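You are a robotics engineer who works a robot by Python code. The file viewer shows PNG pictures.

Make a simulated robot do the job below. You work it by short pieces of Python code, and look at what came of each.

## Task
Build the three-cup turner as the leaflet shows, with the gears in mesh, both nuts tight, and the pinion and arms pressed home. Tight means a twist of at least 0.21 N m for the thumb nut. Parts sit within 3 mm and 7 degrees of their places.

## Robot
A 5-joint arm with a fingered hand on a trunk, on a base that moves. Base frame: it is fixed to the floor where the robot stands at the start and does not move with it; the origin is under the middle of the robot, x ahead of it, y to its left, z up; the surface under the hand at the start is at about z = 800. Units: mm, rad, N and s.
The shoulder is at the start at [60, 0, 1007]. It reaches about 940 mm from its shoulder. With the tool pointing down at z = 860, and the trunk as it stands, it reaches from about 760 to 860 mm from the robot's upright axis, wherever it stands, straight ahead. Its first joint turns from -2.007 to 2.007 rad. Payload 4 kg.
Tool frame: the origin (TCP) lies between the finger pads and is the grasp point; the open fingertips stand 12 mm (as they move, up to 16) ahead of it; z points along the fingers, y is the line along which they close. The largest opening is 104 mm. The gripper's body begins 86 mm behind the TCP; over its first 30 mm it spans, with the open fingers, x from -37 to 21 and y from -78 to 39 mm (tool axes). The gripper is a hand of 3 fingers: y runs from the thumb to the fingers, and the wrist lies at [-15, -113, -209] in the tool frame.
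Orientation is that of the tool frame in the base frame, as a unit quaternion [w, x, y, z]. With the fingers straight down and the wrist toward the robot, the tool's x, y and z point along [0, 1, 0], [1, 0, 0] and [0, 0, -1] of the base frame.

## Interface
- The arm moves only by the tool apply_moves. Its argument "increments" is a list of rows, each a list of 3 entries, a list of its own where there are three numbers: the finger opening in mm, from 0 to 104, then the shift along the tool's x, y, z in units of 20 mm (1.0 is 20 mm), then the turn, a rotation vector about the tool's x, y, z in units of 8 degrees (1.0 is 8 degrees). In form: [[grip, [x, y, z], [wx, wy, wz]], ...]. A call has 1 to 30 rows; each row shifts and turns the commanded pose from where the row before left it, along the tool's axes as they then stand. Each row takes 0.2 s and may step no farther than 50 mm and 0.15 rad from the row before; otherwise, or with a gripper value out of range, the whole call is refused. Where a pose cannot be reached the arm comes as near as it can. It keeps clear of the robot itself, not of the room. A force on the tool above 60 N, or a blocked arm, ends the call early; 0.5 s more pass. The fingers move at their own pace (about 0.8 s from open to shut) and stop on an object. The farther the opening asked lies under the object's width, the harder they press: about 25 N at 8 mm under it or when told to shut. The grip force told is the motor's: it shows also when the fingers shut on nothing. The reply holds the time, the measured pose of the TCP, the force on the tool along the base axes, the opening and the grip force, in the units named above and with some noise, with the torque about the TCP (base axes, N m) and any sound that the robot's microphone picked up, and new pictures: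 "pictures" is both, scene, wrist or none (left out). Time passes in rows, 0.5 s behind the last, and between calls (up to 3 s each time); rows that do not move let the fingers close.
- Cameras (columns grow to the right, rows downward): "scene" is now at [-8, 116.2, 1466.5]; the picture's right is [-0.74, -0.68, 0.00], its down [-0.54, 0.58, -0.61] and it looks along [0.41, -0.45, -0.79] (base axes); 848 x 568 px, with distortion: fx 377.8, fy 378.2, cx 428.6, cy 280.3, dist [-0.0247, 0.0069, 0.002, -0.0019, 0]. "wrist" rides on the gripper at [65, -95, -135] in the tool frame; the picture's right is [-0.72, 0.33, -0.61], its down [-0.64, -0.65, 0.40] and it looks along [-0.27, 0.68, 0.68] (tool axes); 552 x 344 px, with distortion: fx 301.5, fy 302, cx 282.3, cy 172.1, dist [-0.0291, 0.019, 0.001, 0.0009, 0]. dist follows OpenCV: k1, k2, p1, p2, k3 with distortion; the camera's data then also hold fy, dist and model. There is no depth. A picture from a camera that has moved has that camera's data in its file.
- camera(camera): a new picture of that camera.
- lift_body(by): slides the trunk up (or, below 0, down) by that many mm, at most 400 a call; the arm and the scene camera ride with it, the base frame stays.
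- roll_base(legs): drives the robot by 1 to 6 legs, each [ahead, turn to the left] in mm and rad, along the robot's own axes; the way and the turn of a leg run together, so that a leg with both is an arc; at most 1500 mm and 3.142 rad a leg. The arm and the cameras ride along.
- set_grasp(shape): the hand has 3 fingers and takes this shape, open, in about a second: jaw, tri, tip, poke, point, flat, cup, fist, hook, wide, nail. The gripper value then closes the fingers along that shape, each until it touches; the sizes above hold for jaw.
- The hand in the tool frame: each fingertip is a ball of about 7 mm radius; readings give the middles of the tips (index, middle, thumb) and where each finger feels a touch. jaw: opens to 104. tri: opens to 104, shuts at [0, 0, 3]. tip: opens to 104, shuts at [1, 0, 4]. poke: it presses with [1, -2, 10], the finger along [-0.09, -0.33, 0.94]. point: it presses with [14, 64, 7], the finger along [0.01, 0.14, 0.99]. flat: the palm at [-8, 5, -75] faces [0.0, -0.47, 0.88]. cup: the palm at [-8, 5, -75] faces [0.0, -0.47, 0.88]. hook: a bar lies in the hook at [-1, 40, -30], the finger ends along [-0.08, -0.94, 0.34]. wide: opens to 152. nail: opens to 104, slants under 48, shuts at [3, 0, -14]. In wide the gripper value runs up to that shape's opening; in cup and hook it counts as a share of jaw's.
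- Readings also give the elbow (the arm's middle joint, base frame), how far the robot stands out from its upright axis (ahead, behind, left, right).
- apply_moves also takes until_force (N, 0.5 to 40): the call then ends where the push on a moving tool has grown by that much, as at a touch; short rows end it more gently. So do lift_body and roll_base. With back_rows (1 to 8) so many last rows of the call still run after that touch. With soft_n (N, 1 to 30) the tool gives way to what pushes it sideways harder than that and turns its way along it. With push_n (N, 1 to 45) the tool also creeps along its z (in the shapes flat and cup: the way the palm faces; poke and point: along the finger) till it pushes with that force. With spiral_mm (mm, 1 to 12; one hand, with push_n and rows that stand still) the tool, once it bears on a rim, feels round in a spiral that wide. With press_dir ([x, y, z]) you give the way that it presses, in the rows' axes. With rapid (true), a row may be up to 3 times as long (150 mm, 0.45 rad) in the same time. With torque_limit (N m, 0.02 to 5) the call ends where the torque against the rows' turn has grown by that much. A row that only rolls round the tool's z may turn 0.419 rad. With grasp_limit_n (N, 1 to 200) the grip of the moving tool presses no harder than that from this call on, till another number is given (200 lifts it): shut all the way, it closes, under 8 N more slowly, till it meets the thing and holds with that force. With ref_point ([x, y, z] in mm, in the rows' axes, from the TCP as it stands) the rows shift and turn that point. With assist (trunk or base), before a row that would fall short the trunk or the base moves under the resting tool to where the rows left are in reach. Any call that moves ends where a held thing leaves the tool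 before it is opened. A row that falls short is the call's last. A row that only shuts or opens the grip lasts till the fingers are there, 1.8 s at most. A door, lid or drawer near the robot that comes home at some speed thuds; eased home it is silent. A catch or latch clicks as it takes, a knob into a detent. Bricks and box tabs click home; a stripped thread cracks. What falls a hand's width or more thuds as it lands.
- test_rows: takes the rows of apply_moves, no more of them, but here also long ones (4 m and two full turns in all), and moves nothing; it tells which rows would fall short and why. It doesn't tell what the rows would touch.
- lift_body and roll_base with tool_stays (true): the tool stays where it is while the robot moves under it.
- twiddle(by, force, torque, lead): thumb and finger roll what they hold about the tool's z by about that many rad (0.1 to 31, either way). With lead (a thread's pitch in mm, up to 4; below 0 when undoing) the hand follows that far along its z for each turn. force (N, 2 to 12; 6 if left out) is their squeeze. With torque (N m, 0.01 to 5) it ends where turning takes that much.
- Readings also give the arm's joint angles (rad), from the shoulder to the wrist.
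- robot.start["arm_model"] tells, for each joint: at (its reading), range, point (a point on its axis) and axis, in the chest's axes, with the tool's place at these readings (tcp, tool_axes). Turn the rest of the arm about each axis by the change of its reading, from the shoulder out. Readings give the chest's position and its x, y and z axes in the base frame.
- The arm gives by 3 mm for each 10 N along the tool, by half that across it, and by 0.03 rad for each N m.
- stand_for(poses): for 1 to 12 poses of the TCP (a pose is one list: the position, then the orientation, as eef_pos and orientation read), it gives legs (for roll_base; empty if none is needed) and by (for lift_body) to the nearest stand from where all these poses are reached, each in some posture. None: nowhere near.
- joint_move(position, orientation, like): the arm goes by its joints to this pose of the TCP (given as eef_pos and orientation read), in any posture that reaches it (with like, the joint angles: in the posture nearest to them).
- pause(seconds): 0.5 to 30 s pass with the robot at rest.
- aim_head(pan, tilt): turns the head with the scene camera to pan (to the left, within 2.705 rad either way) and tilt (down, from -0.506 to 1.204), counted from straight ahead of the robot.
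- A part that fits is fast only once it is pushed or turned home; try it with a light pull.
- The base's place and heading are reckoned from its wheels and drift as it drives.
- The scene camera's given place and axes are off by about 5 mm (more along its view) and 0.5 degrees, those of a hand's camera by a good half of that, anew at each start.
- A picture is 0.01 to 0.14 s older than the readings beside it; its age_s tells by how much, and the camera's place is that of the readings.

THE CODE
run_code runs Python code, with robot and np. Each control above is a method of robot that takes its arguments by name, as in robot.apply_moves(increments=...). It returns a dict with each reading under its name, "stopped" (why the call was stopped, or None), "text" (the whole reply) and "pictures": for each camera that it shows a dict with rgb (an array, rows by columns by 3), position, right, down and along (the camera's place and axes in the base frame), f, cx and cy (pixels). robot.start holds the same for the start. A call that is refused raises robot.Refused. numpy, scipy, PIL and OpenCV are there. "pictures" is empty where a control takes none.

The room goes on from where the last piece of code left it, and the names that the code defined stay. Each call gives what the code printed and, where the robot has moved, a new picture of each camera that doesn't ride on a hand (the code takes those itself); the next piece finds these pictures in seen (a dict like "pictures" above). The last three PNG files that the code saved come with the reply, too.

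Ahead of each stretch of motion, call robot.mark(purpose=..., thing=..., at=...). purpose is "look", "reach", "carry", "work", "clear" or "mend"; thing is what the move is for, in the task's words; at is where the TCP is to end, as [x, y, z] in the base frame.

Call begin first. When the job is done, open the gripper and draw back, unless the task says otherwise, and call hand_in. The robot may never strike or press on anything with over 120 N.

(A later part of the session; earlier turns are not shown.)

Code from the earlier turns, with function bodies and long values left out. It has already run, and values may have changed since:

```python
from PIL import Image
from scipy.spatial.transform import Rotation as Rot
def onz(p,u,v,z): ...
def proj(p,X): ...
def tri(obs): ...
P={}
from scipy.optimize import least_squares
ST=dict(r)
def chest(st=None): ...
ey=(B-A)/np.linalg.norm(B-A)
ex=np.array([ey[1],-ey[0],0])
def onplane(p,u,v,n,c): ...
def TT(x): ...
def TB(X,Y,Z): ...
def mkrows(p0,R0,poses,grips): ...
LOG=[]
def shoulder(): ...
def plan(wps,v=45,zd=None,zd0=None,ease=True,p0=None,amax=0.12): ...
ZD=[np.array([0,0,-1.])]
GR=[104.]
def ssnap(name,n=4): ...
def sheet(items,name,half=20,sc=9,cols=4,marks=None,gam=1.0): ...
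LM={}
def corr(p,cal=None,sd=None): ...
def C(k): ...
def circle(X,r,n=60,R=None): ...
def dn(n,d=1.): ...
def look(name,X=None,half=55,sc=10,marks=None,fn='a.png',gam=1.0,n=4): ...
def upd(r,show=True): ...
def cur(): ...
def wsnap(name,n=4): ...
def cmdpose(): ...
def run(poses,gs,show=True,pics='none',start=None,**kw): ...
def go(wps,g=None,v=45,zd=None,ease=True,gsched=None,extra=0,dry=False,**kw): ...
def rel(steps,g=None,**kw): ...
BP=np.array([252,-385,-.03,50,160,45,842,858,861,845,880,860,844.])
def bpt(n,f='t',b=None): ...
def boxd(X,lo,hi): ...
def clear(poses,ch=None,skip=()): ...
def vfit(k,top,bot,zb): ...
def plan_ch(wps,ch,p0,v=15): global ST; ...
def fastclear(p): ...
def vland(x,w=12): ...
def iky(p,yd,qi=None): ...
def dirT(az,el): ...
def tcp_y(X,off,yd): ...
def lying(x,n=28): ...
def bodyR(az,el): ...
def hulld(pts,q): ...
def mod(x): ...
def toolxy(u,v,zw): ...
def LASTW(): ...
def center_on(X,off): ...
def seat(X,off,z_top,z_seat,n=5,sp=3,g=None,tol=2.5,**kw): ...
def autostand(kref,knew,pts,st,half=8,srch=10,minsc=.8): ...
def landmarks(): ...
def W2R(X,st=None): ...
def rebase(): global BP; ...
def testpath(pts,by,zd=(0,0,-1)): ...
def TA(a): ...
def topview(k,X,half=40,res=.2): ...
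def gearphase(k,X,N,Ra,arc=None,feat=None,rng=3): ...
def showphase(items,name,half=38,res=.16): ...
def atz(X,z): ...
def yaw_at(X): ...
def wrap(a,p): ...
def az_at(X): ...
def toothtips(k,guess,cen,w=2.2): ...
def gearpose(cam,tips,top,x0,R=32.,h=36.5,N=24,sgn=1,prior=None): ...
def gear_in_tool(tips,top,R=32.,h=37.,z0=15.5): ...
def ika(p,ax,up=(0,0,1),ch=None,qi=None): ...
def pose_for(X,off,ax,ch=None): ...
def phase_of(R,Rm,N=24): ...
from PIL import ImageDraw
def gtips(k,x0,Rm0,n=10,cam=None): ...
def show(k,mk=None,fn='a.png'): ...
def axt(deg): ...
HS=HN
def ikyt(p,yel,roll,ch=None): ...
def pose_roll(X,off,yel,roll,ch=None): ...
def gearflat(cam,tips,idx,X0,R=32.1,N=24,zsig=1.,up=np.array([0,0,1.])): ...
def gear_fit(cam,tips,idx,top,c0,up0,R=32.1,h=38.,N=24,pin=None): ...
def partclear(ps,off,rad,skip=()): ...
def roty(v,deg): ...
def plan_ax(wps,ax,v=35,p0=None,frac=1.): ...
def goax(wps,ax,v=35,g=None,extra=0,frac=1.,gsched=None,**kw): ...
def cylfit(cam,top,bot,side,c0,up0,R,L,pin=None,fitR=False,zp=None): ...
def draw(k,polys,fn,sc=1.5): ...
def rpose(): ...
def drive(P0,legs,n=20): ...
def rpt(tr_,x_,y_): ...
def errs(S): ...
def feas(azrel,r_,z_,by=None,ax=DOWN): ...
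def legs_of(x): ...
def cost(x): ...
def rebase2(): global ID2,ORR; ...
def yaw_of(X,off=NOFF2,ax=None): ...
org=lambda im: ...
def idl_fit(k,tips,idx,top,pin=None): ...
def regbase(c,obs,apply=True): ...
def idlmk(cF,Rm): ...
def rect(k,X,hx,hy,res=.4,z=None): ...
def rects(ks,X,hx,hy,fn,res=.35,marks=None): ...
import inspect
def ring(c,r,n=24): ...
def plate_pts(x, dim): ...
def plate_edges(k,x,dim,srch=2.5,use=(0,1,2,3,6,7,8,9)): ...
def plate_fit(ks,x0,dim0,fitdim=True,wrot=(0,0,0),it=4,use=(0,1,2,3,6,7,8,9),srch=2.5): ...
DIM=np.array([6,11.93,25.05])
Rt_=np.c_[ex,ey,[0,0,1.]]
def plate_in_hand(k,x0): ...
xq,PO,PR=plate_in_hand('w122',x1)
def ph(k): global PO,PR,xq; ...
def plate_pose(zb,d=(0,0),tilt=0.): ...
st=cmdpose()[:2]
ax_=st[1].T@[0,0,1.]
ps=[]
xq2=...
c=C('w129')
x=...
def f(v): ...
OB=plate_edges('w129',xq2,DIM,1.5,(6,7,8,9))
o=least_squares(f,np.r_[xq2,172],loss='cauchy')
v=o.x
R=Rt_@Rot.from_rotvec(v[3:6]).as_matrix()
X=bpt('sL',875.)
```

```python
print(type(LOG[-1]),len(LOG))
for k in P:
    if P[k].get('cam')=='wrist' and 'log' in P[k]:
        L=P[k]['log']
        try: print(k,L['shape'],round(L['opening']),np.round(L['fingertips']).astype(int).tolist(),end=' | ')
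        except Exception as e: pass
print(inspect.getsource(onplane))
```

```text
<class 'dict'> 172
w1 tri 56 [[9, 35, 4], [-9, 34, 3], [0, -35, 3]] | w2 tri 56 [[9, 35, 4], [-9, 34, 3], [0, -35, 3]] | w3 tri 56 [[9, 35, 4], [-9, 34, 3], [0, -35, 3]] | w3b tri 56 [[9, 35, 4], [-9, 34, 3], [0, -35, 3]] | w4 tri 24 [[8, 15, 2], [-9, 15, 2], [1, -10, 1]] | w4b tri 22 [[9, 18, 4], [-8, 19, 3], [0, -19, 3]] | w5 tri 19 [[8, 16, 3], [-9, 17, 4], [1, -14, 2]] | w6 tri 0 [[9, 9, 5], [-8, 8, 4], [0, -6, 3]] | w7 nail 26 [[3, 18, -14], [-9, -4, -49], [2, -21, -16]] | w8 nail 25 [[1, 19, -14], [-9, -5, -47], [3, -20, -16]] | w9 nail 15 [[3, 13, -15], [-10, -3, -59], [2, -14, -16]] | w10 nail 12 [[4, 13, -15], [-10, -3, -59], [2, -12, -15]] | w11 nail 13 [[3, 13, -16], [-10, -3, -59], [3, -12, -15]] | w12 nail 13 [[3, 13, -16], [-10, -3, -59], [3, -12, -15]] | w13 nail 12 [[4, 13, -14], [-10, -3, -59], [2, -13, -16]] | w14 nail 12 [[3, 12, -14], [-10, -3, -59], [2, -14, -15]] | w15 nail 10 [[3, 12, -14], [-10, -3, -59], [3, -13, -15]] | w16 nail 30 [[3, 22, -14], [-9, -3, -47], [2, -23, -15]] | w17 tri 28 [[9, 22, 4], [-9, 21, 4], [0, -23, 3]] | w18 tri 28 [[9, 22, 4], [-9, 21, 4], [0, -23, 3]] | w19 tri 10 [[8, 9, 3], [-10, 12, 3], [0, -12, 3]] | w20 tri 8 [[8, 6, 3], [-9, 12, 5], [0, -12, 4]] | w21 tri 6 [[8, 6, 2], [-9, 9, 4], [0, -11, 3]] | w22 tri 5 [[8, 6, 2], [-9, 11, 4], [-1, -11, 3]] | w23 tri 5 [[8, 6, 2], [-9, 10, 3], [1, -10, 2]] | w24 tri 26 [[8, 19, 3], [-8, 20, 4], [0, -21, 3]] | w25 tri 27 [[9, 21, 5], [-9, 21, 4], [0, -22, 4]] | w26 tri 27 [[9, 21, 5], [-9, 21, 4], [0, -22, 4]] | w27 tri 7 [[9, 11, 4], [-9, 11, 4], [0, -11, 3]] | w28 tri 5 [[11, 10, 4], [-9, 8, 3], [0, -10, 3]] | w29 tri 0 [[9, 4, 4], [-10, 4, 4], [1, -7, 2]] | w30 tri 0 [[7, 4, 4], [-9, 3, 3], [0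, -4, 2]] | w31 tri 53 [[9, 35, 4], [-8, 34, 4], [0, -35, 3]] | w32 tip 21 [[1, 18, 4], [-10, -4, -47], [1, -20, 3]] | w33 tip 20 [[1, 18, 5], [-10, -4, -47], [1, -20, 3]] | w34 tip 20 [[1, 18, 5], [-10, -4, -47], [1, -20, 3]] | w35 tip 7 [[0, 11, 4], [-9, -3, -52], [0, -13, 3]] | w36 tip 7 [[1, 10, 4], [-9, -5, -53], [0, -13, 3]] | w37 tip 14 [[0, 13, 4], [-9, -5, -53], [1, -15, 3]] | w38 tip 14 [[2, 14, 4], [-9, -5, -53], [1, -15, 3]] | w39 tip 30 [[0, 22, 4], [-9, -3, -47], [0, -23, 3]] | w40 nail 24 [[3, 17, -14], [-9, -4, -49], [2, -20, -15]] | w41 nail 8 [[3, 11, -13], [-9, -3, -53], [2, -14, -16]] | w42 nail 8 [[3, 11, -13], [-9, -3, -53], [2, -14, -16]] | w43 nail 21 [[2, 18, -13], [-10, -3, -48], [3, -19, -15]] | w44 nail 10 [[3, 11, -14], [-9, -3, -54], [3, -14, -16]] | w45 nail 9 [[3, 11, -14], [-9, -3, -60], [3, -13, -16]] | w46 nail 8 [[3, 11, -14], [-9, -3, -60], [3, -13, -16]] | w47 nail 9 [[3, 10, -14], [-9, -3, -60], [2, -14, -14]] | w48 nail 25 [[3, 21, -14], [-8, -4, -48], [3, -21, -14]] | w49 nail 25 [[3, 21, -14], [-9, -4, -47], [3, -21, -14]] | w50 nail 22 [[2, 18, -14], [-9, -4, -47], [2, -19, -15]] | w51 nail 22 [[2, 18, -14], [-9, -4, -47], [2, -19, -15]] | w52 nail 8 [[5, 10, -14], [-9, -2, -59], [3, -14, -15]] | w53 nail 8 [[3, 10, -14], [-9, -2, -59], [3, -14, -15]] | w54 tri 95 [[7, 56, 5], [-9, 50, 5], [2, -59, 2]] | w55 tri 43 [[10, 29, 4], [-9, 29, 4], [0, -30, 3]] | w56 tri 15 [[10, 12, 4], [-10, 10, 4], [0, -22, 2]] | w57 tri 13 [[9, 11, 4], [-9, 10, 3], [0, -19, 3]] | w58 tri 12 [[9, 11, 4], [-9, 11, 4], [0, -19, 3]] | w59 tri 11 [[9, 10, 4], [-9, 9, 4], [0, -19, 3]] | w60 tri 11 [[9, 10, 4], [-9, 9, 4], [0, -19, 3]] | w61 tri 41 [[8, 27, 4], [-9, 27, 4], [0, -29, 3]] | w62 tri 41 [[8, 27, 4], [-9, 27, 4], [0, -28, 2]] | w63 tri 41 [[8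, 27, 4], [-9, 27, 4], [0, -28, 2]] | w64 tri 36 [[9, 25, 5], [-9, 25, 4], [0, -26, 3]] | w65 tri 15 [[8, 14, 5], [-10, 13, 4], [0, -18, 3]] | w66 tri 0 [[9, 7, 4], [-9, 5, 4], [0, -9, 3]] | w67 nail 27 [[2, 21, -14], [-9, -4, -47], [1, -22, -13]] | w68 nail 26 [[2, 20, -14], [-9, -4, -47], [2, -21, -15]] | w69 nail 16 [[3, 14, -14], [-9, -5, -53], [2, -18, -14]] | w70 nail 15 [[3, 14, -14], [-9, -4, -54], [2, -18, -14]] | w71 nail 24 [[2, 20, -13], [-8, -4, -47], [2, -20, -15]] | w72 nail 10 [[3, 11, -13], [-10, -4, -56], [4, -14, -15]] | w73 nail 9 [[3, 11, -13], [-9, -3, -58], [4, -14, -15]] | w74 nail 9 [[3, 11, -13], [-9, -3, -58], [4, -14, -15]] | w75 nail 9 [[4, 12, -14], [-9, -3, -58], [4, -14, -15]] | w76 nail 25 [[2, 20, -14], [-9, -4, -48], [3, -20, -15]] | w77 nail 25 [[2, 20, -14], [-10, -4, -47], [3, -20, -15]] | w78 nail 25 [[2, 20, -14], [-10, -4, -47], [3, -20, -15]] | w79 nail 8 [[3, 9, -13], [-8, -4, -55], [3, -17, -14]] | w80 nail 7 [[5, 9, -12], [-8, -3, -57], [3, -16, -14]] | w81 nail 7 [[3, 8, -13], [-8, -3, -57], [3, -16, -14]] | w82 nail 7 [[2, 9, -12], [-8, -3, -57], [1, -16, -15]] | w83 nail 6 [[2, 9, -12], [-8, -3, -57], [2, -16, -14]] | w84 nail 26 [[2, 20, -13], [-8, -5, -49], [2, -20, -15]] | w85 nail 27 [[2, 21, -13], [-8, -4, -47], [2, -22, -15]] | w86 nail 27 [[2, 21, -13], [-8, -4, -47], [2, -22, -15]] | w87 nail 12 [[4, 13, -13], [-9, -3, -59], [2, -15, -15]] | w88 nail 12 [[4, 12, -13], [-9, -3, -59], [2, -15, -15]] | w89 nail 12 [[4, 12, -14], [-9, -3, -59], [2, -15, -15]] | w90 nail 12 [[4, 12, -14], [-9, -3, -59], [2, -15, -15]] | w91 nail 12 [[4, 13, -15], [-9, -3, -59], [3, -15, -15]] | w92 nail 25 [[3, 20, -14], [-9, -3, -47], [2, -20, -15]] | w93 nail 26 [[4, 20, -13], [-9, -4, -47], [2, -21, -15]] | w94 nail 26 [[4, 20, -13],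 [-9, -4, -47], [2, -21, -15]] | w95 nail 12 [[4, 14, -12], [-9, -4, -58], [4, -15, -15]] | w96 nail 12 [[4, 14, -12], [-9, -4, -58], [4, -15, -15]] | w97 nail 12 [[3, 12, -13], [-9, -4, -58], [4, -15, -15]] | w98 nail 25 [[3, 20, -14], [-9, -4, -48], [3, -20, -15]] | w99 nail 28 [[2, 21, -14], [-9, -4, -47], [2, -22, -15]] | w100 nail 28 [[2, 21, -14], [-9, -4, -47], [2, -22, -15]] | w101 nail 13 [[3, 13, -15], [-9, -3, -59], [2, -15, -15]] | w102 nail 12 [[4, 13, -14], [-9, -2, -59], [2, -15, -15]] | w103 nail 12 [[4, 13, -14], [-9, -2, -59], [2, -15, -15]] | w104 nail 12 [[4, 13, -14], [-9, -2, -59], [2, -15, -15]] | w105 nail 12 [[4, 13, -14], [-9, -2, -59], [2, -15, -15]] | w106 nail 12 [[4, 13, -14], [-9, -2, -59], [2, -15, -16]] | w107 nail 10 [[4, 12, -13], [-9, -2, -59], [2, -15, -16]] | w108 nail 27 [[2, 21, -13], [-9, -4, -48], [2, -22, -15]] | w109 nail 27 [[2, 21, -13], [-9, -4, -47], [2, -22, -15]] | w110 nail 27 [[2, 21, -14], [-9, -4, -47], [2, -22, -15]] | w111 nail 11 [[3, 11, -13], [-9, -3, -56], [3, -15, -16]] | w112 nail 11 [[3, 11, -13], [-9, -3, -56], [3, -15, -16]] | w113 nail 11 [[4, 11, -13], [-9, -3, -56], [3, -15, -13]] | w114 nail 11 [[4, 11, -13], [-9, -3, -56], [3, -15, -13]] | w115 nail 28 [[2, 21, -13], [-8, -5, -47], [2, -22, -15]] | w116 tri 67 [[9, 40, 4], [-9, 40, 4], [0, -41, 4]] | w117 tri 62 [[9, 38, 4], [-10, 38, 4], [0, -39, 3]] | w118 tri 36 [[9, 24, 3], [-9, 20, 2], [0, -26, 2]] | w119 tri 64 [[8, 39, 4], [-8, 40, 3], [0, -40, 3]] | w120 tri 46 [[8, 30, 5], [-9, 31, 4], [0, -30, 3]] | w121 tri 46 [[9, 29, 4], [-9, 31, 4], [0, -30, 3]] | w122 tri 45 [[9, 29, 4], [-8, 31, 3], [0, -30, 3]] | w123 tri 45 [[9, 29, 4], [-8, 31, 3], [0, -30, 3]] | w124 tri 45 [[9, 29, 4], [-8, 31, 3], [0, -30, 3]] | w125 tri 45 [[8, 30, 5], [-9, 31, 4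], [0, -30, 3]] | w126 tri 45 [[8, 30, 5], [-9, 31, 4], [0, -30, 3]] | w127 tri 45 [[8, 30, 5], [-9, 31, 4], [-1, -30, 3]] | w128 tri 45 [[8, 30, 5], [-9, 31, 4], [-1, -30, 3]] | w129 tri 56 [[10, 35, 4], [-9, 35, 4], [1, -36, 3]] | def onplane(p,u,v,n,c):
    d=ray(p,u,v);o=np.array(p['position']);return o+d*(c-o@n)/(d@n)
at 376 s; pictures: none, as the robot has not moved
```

```python
def toolgrid(k,xs=9,fn='a.png',box=(240,90,420,310),sc=5):
    c=C(k);p,R=P[k]['tcp'],P[k]['Rt'];im=Image.fromarray(P[k]['rgb']).crop(box);im=im.resize((im.width*sc,im.height*sc),Image.LANCZOS);im=Image.fromarray((255*(np.array(im)/255.)**.7).astype(np.uint8));d=ImageDraw.Draw(im)
    for y in range(0,61,10):
        for z in range(-100,11,10):
            u,v=proj(c,p+R@np.array([xs,y,z]))[0];U,V=(u-box[0]+.5)*sc,(v-box[1]+.5)*sc;d.ellipse([U-1.5,V-1.5,U+1.5,V+1.5],fill=(0,255,0) if y%20==0 else (255,255,0))
            if y==60 or z==10: d.text((U-20,V-12),f'{y},{z}',fill='red')
    return im
ims=[toolgrid('w39'),toolgrid('w16')];o=Image.new('RGB',(ims[0].width*2,ims[0].height));[o.paste(im,(i*im.width,0)) for i,im in enumerate(ims)];o.save('a.png')
```

```text
at 376 s; pictures: a.png
```

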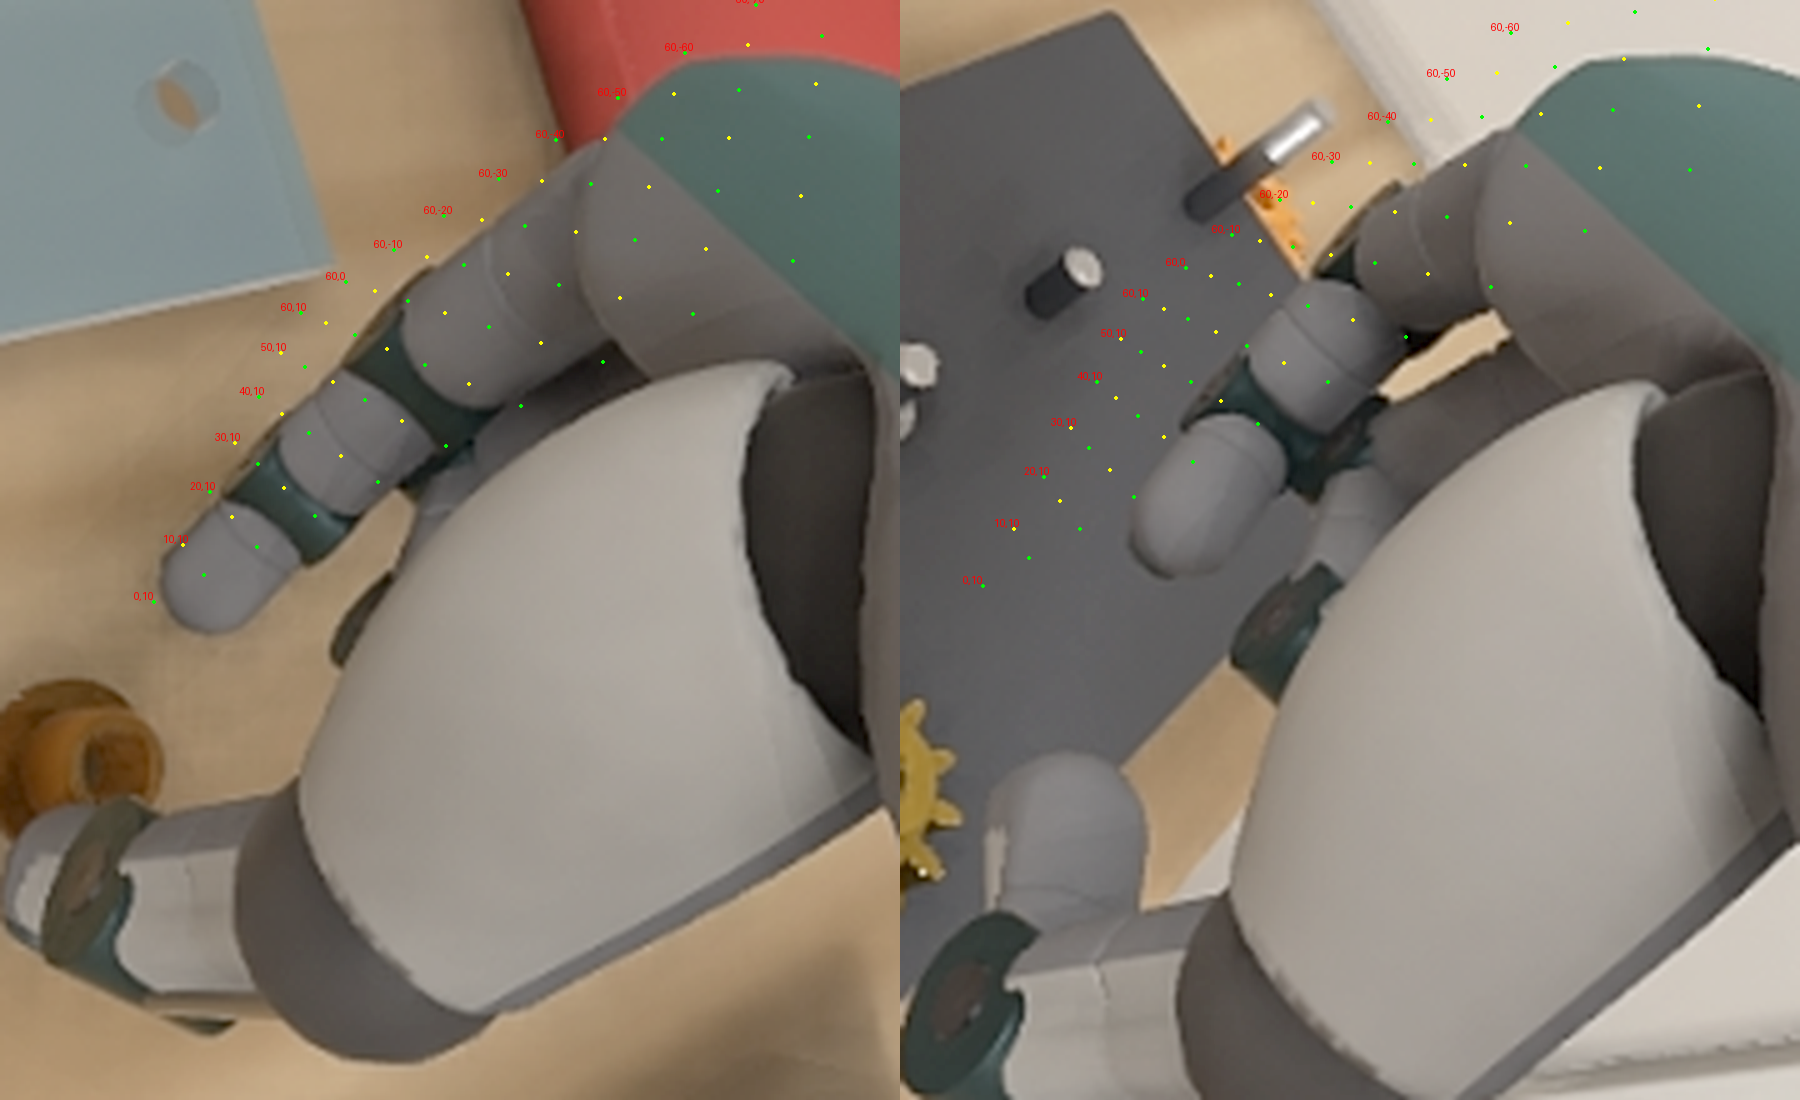

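```python
def toolgrid(k,xs=9,fn='a.png',box=(240,90,420,310),sc=5):
    c=corr(P[k],None,np.zeros(3));p,R=P[k]['tcp'],P[k]['Rt'];im=Image.fromarray(P[k]['rgb']).crop(box);im=im.resize((im.width*sc,im.height*sc),Image.LANCZOS);im=Image.fromarray((255*(np.array(im)/255.)**.7).astype(np.uint8));d=ImageDraw.Draw(im)
    for y in range(0,61,10):
        for z in range(-100,11,10):
            u,v=proj(c,p+R@np.array([xs,y,z]))[0];U,V=(u-box[0]+.5)*sc,(v-box[1]+.5)*sc;d.ellipse([U-1.5,V-1.5,U+1.5,V+1.5],fill=(0,255,0) if y%20==0 else (255,255,0))
            if y==60 or z==10: d.text((U-20,V-12),f'{y},{z}',fill='red')
    return im
ims=[toolgrid('w39',3),toolgrid('w16',5)];o=Image.new('RGB',(ims[0].width*2,ims[0].height));[o.paste(im,(i*im.width,0)) for i,im in enumerate(ims)];o.save('b.png')
for ks in (['w93','w95'],):
    pass
X,e=tri([(C('w94'),340.3,114.8),(C('w93'),313.3,131.6),(C('w95'),283.0,153.8),(C('w55'),322.7,49.4)]);print(TT(X),e)
for k,uv in [('w94',(340.3,114.8)),('w93',(313.3,131.6)),('w95',(283.0,153.8)),('w55',(322.7,49.4)),('w2',(68.6,122))]: print(k,TT(onz(C(k),*uv,812.8)))
for k,uv in [('w27',(141.2,303.3)),('w26',(139.1,297.3)),('w28',(159.5,272.8)),('w86',(397,290)),('w25',(233,117.4))]: print(k,TT(onz(C(k),*uv,812.8)))
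print(TT(LM['foam2']),TT(LM['nutL']),TT(LM['nutR']),TT(shoulder()))
```

```text
[ 676.95 -116.67  815.22] [array([ 0.53, -0.1 ]), array([ 0.9 , -0.45]), array([-0.74,  0.16]), array([-0.4 ,  0.32])]
w94 [ 679.83 -118.37  812.8 ]
w93 [ 678.6 -117.6  812.8]
w95 [ 679.72 -118.81  812.8 ]
w55 [ 683.27 -119.42  812.8 ]
w2 [ 678.41 -117.19  812.8 ]
w27 [ 674.46 -454.43  812.8 ]
w26 [ 674.57 -455.15  812.8 ]
w28 [ 674.97 -454.96  812.8 ]
w86 [ 675.53 -458.88  812.8 ]
w25 [ 675.73 -454.85  812.8 ]
[ 747.13 -124.18  885.85] [ 677.62 -117.45  813.17] [ 676.36 -456.07  812.8 ] [ -56.32 -369.5  1388.6 ]
at 376 s; pictures: b.png
```

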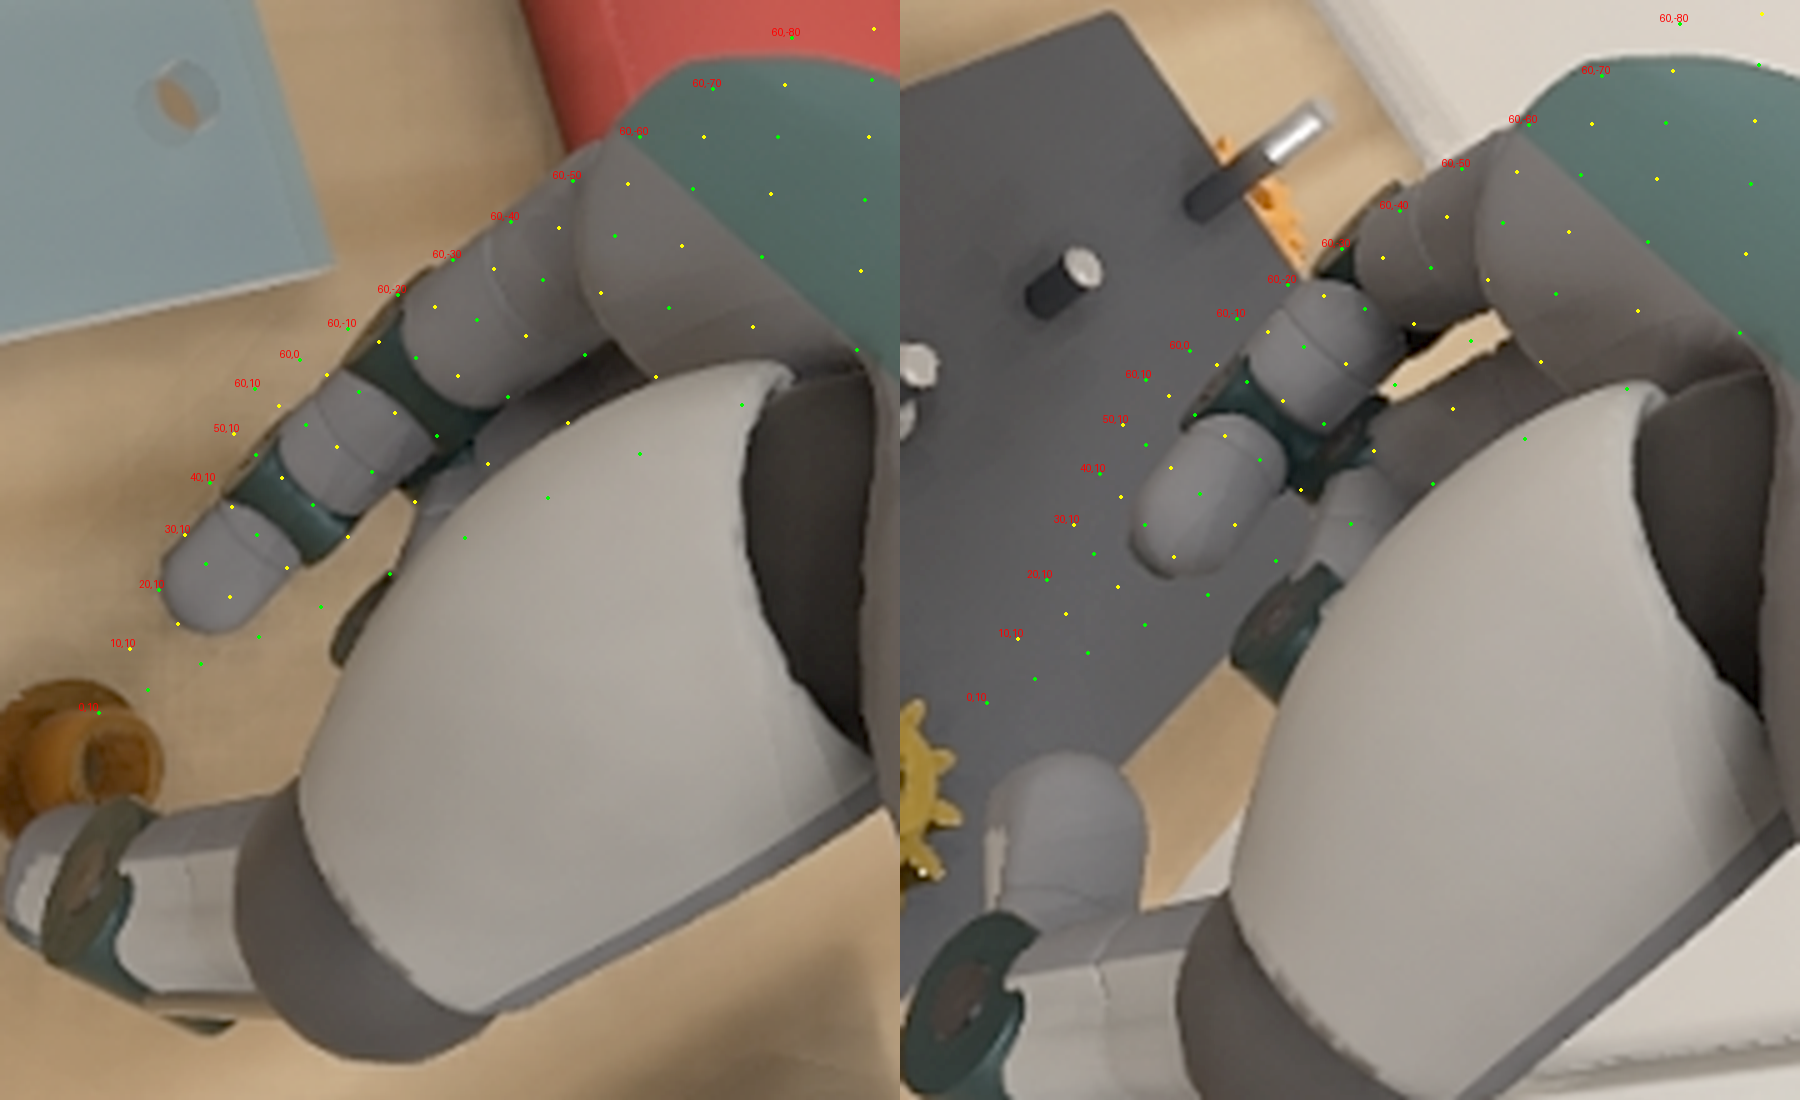

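```python
HSN=HS
HST=[([0,24,4],7.5),([0,-25,3],7.5),([2,30,-13],8.5),([3,37,-32],9.5),([6,33,-55],10),([-9,33,-36],9.5),([-9,32,-55],10),([-9,15,-28],9),([0,-36,-14],10),([0,-42,-40],14),([0,-38,-65],20),([8,27,-80],13),([-15,27,-82],13),([-8,15,-100],26),([-8,-20,-100],30),([-8,-50,-110],30),([-12,-50,-140],36),([-15,-80,-170],36),([-15,-113,-209],38),([65,-95,-135],22),([30,-85,-150],14)]
HS=HST
pp=TB(247,-241,881.)
print(robot.test_rows(increments=mkrows(*cmdpose()[:2],plan([TB(247,-241,915),pp],v=30),10))['text'][:80])
robot.mark(purpose='work',thing='clear plate',at=[float(x) for x in pp])
r=robot.set_grasp(shape='tip');upd(r);GR[0]=ST['opening'];ZD[0]=np.array([0,0,-1.])
r=go([TB(246,-290,922),TB(247,-241,912),TB(247,-241,896)],v=25,g=0,grasp_limit_n=8)
print(ST['fingertips'],ST['opening'])
look('w130',half=90,sc=6,marks=[bpt('aL',896.),bpt('sL',883.8)])
```

```text
every row is in reach
fingertips at the last pose, as now bent (base frame): [[2
clock: 376.7 | eef_pos: [133.2, -424.3, 920.9] | contact_force: [-0.6, 1.0, -0.4] | ft_torque: [-0.03, 0.0, -0.01] | opening: 104.0 | gripper_force: 0.0 | fingertips: [[1.1, 59.2, 2.6], [-9.7, -2.2, -42.8], [-0.2, -58.6, 2.4]] | joint angles: [-0.375, 1.265, 0.0, 2.407, 0.0, -1.176, 0.007] | stops so far: 1
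clock: 378.8 | eef_pos: [169.6, -299.7, 894.7] | contact_force: [-0.1, 0.7, 0.4] | ft_torque: [0.0, 0.0, 0.05] | opening: 62.7 | gripper_force: 0.1 | fingertips: [[0.5, 33.4, 4.2], [-8.3, -4.6, -47.3], [0.2, -42.5, 3.6]] | joint angles: [-0.785, 1.312, 0.0, 2.285, 0.0, -1.103, -0.005] | joints allow a turn about the tool's z of: [0.0, 0.0] | stops so far: 1
  at [ 246.45 -242.23  894.99] moved [  1.91 129.4  -25.71] vs cmd [-0.55 -1.23 -1.01] rot err [-0.11 -0.16 -0.11] 
[[0.5, 33.4, 4.2], [-8.3, -4.6, -47.3], [0.2, -42.5, 3.6]] 62.7
at 381 s; pictures: scene, a.png
```

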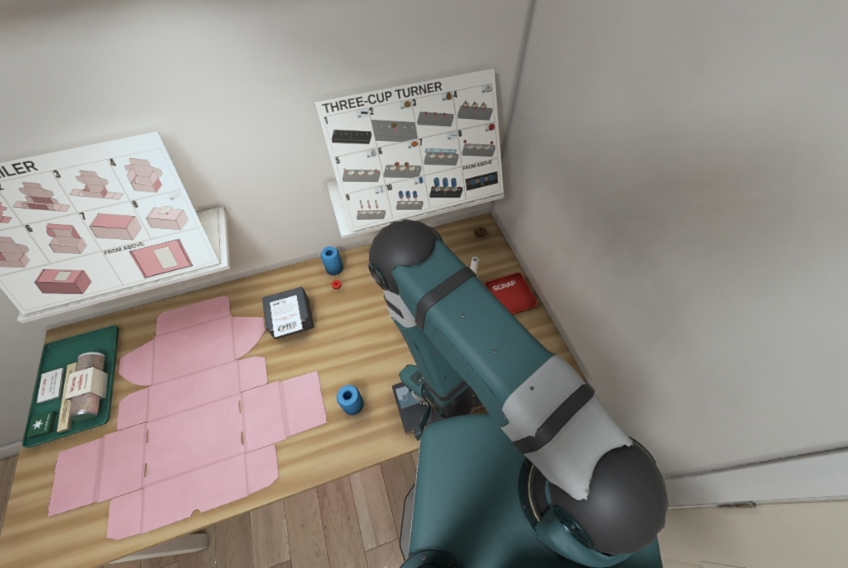

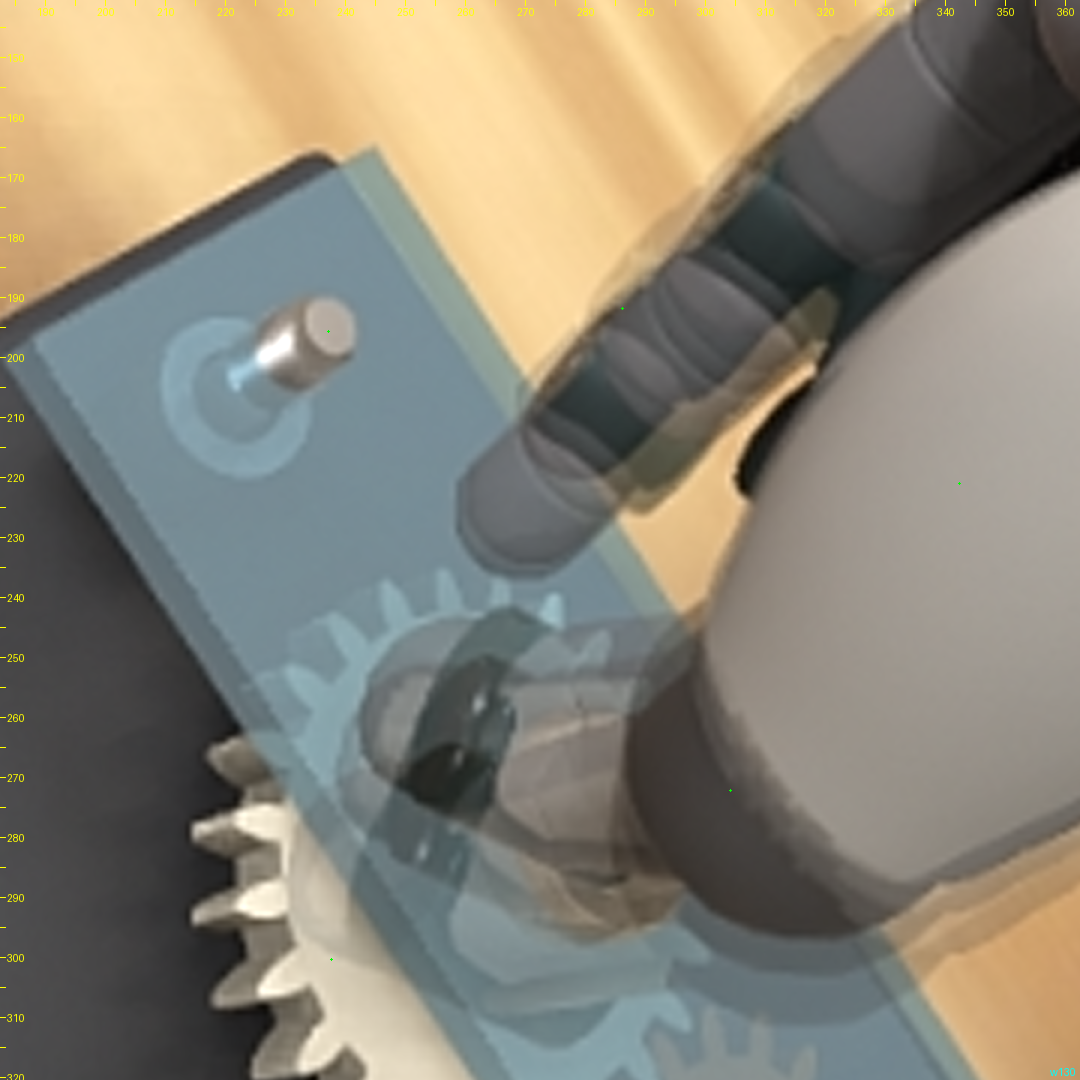

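```python
wsnap('w131');c=C('w131');X=bpt('sL',876.);u,v=proj(c,X)[0]
print('px per mm X',proj(c,X+ex)-proj(c,X),'Y',proj(c,X+ey)-proj(c,X),'z',proj(c,X+[0,0,1])-proj(c,X))
sheet([('w131',u,v),('w131',u,v,proj(c,np.r_[circle(bpt('sL',876.7),4.9,16),circle(bpt('sL',870.7),4.9,16),circle(bpt('sL',883.8),3,12),circle(bpt('sL',865.),9,24)]))],'b.png',half=26,sc=14,gam=1.3)
show('w131',None,'c.png')
```

```text
px per mm X [[ 1.09 -0.73]] Y [[-0.9  -1.34]] z [[ 0.81 -0.55]]
at 381 s; pictures: b.png, c.png
```

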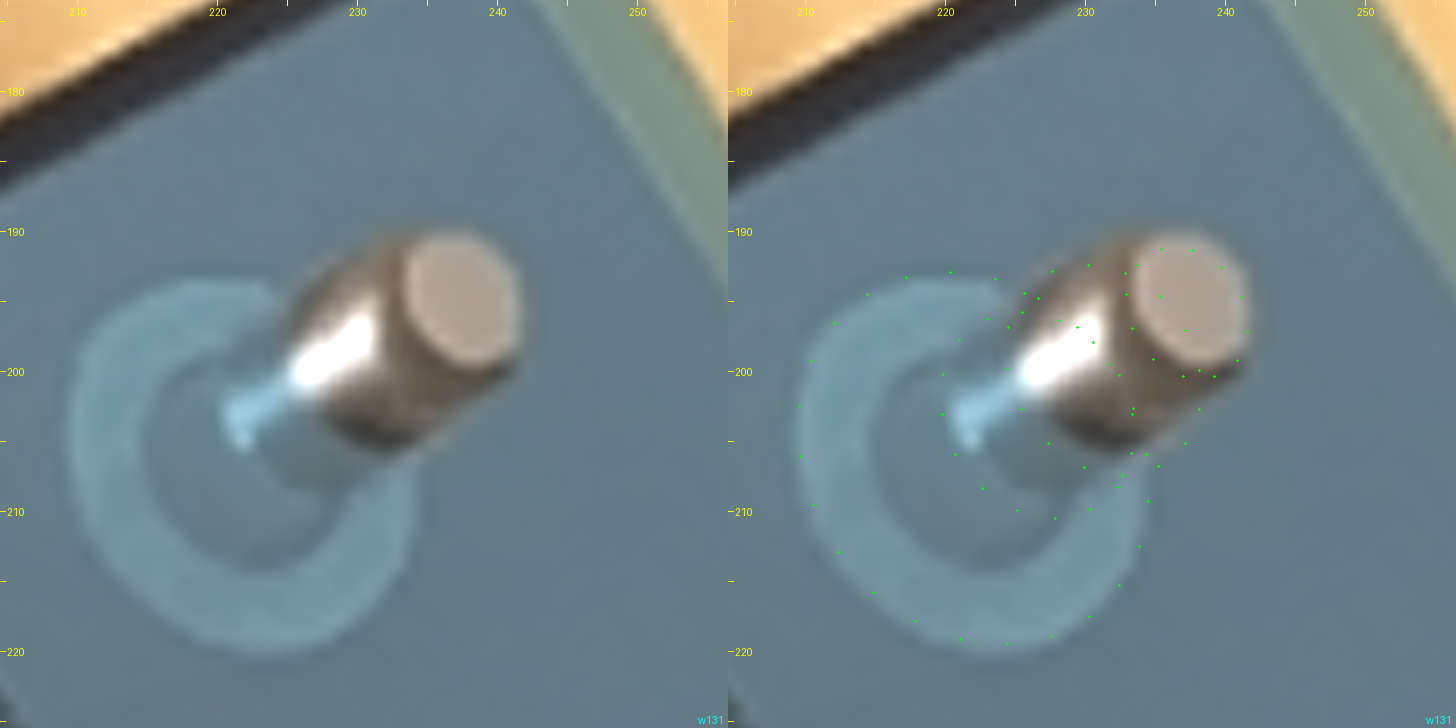

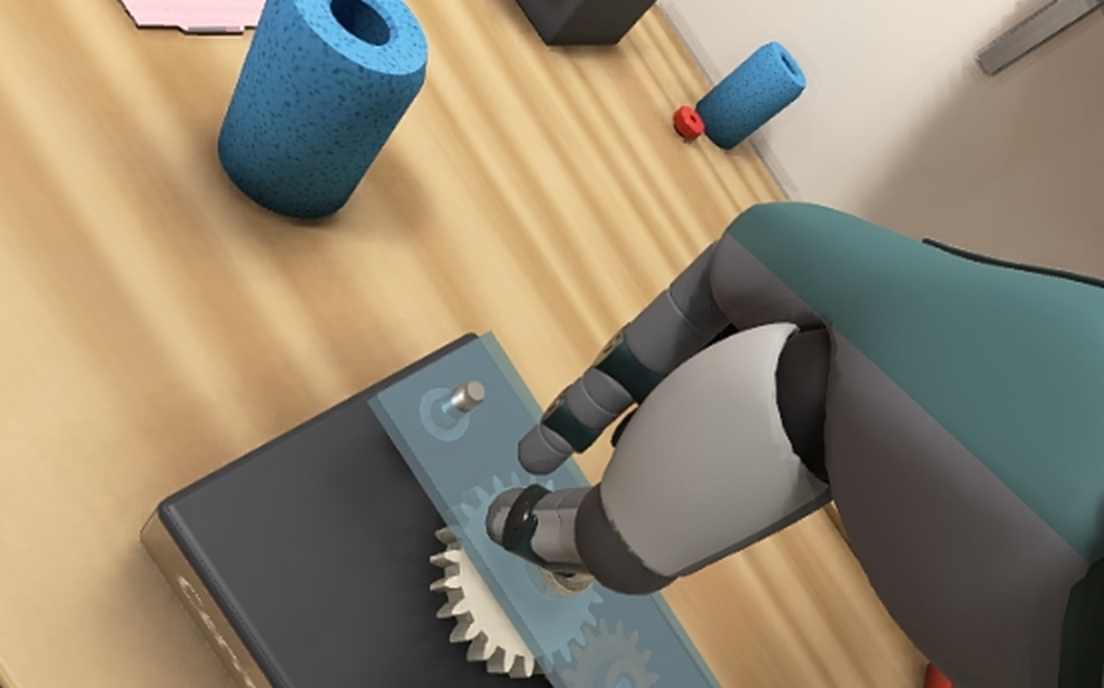

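```python
r=rel(dn(10,1.4),g=8,until_force=1.5)
print(ST['fingertips'],ST.get('touch'))
wsnap('w132');c=C('w132');u,v=proj(c,bpt('sL',876.))[0];sheet([('w132',u,v)],'a.png',half=50,sc=8)
```

```text
clock: 383.1 | eef_pos: [171.1, -299.8, 884.4] | contact_force: [0.4, 0.2, 1.6] | ft_torque: [0.0, 0.0, -0.01] | opening: 8.5 | gripper_force: 0.1 | fingertips: [[1.1, 11.3, 3.9], [-8.3, -4.6, -47.3], [0.3, -11.3, 3.3]] | touch: [[3.3, 13.2, 11.9], -, [4.0, -15.6, 12.4]] | joint angles: [-0.787, 1.344, 0.0, 2.255, 0.0, -1.105, -0.002] | joints allow a turn about the tool's z of: [0.0, 0.0] | stops so far: 1 | stopped in row 10: the force on the tool changed by as much as was asked; the commanded pose now lies on the row's line, as far along as the tool got
  at [ 247.15 -241.37  884.37] moved [  0.7    0.86 -10.61] vs cmd [ 0.13 -0.46  2.04] rot err [-0.09 -0.07 -0.15] STOP
[[1.1, 11.3, 3.9], [-8.3, -4.6, -47.3], [0.3, -11.3, 3.3]] [[3.3, 13.2, 11.9], None, [4.0, -15.6, 12.4]]
at 383 s; pictures: scene, a.png
```

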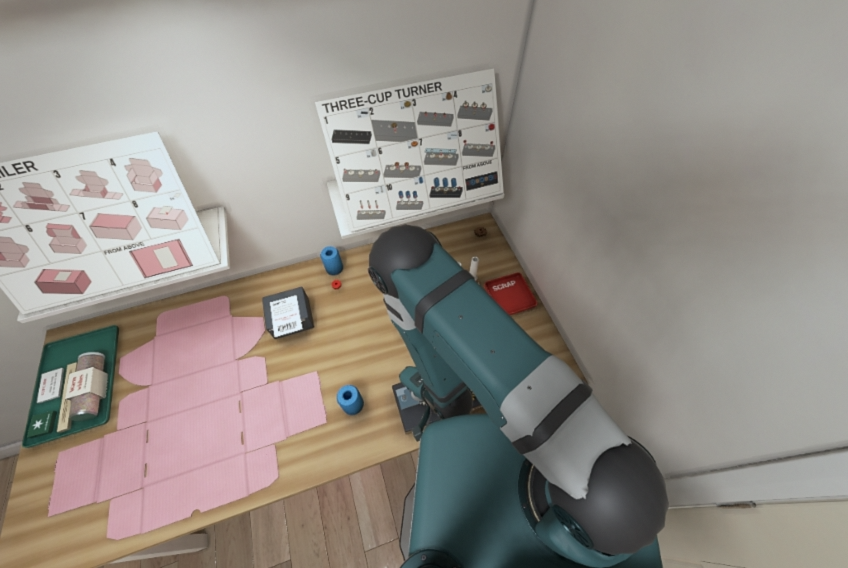

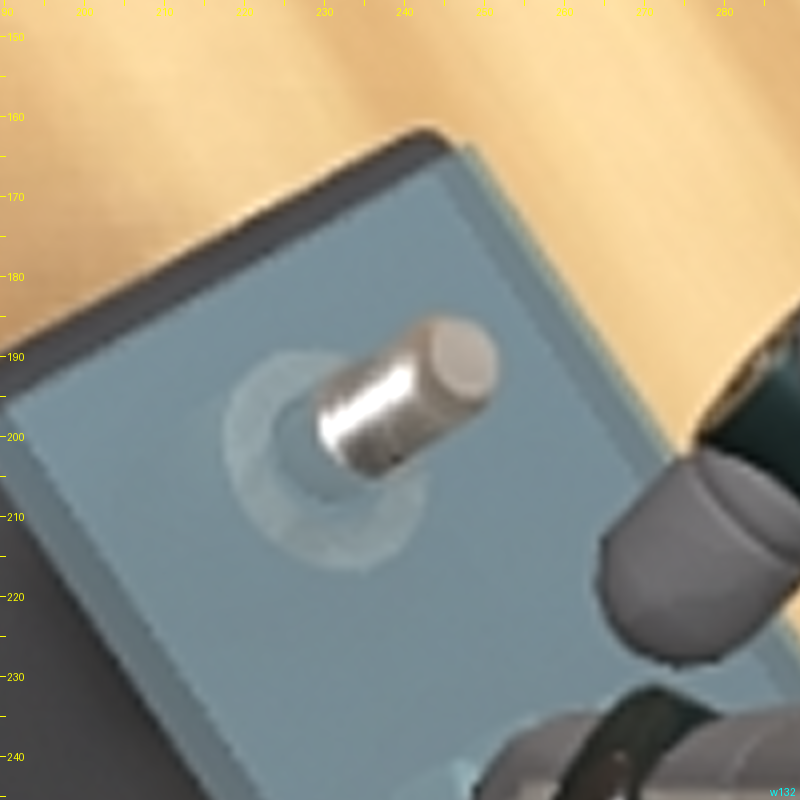

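```python
def ch_by(by,fw=0):
    c0,Rc0=chest();c0=c0+Rc0@[fw,0,0];c0[2]=1007+by;return c0,Rc0
# foam 2 from wrist pictures
c=C('w131');sheet([('w131',375,47,proj(c,np.r_[circle(LM['foam2'],27,20),circle(atz(LM['foam2'],799.7),27,20),circle(LM['nutL'],14,12)])),('w95',300,110,proj(C('w95'),np.r_[circle(atz(LM['foam2'],799.7),27,40),circle(LM['nutL'],14,12)])),('w93',320,110,proj(C('w93'),np.r_[circle(atz(LM['foam2'],799.7),27,40),circle(LM['nutL'],14,12)])),('w55',335,30,proj(C('w55'),np.r_[circle(atz(LM['foam2'],799.7),27,40),circle(LM['nutL'],14,12)]))],'a.png',half=50,sc=6,cols=2)
TOFF=np.array([.5,-.5,3.6])
def cylclear(p,R,cen,rad,top):
    o=[]
    for a,r_ in HS:
        X=p+R@np.array(a,float);d=np.hypot(*(X-cen)[:2])-rad;dz=X[2]-top;o.append((np.hypot(max(d,0),max(dz,0)) if max(d,dz)>0 else max(d,dz))-r_)
    return round(min(o),1),int(np.argmin(o))
for by in (150,190,220):
  for roll in (-.3,-.2,-.1,0,.1,.2,.3):
    p,R,q,e=pose_roll(atz(LM['nutL'],809),TOFF,2,roll,ch_by(by))
    print(by,roll,'e',round(e,1),'lean',np.degrees(np.arcsin(R[2,0])).round(1),'yaw',np.degrees(np.arctan2(TT(R[:,1])[1],TT(R[:,1])[0])).round(1),cylclear(p,R,LM['foam2'],27.5,888),q.round(2),clear([(p,R)],ch_by(by),skip=('foam2','plate')))
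```

```text
150 -0.3 e 0.0 lean -11.0 yaw 32.3 (np.float64(10.1), 5) [-0.76  1.37  0.8   0.26 -0.3 ] {}
150 -0.2 e 0.0 lean -7.3 yaw 27.5 (np.float64(5.8), 5) [-0.75  1.38  0.78  0.29 -0.2 ] {}
150 -0.1 e 0.0 lean -3.6 yaw 22.7 (np.float64(2.3), 5) [-0.75  1.38  0.78  0.3  -0.1 ] {}
150 0 e 0.0 lean 0.0 yaw 17.8 (np.float64(-0.2), 5) [-0.74  1.38  0.78  0.3   0.  ] {}
150 0.1 e 0.0 lean 3.6 yaw 13.0 (np.float64(-1.4), 5) [-0.74  1.38  0.8   0.29  0.1 ] {}
150 0.2 e 0.0 lean 7.3 yaw 8.1 (np.float64(-2.2), 3) [-0.73  1.37  0.82  0.26  0.2 ] {}
150 0.3 e 0.0 lean 11.0 yaw 3.4 (np.float64(-3.6), 3) [-0.73  1.35  0.86  0.22  0.3 ] {}
190 -0.3 e 0.0 lean -11.0 yaw 32.3 (np.float64(10.1), 5) [-0.76  1.48  0.7   0.26 -0.3 ] {}
190 -0.2 e 0.0 lean -7.3 yaw 27.5 (np.float64(5.8), 5) [-0.75  1.49  0.68  0.28 -0.2 ] {}
190 -0.1 e 0.0 lean -3.6 yaw 22.7 (np.float64(2.3), 5) [-0.75  1.5   0.67  0.3  -0.1 ] {}
190 0 e 0.0 lean 0.0 yaw 17.8 (np.float64(-0.2), 5) [-0.74  1.49  0.67  0.29  0.  ] {}
190 0.1 e 0.0 lean 3.6 yaw 13.0 (np.float64(-1.4), 5) [-0.74  1.49  0.69  0.28  0.1 ] {}
190 0.2 e 0.0 lean 7.3 yaw 8.1 (np.float64(-2.2), 3) [-0.73  1.48  0.72  0.25  0.2 ] {}
190 0.3 e 0.0 lean 11.0 yaw 3.4 (np.float64(-3.6), 3) [-0.73  1.46  0.76  0.21  0.3 ] {}
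220 -0.3 e 0.0 lean -11.0 yaw 32.3 (np.float64(10.1), 5) [-0.76  1.58  0.58  0.27 -0.3 ] {}
220 -0.2 e 0.0 lean -7.3 yaw 27.5 (np.float64(5.8), 5) [-0.75  1.6   0.55  0.3  -0.2 ] {}
220 -0.1 e 0.0 lean -3.6 yaw 22.7 (np.float64(2.3), 5) [-0.75  1.6   0.54  0.31 -0.1 ] {}
220 0 e 0.0 lean 0.0 yaw 17.8 (np.float64(-0.2), 5) [-0.74  1.6   0.55  0.31  0.  ] {}
220 0.1 e 0.0 lean 3.6 yaw 13.0 (np.float64(-1.4), 5) [-0.74  1.59  0.57  0.3   0.1 ] {}
220 0.2 e 0.0 lean 7.3 yaw 8.1 (np.float64(-2.2), 3) [-0.73  1.58  0.61  0.27  0.2 ] {}
220 0.3 e 0.0 lean 11.0 yaw 3.4 (np.float64(-3.6), 3) [-0.73  1.56  0.66  0.22  0.3 ] {}
at 383 s; pictures: a.png
```

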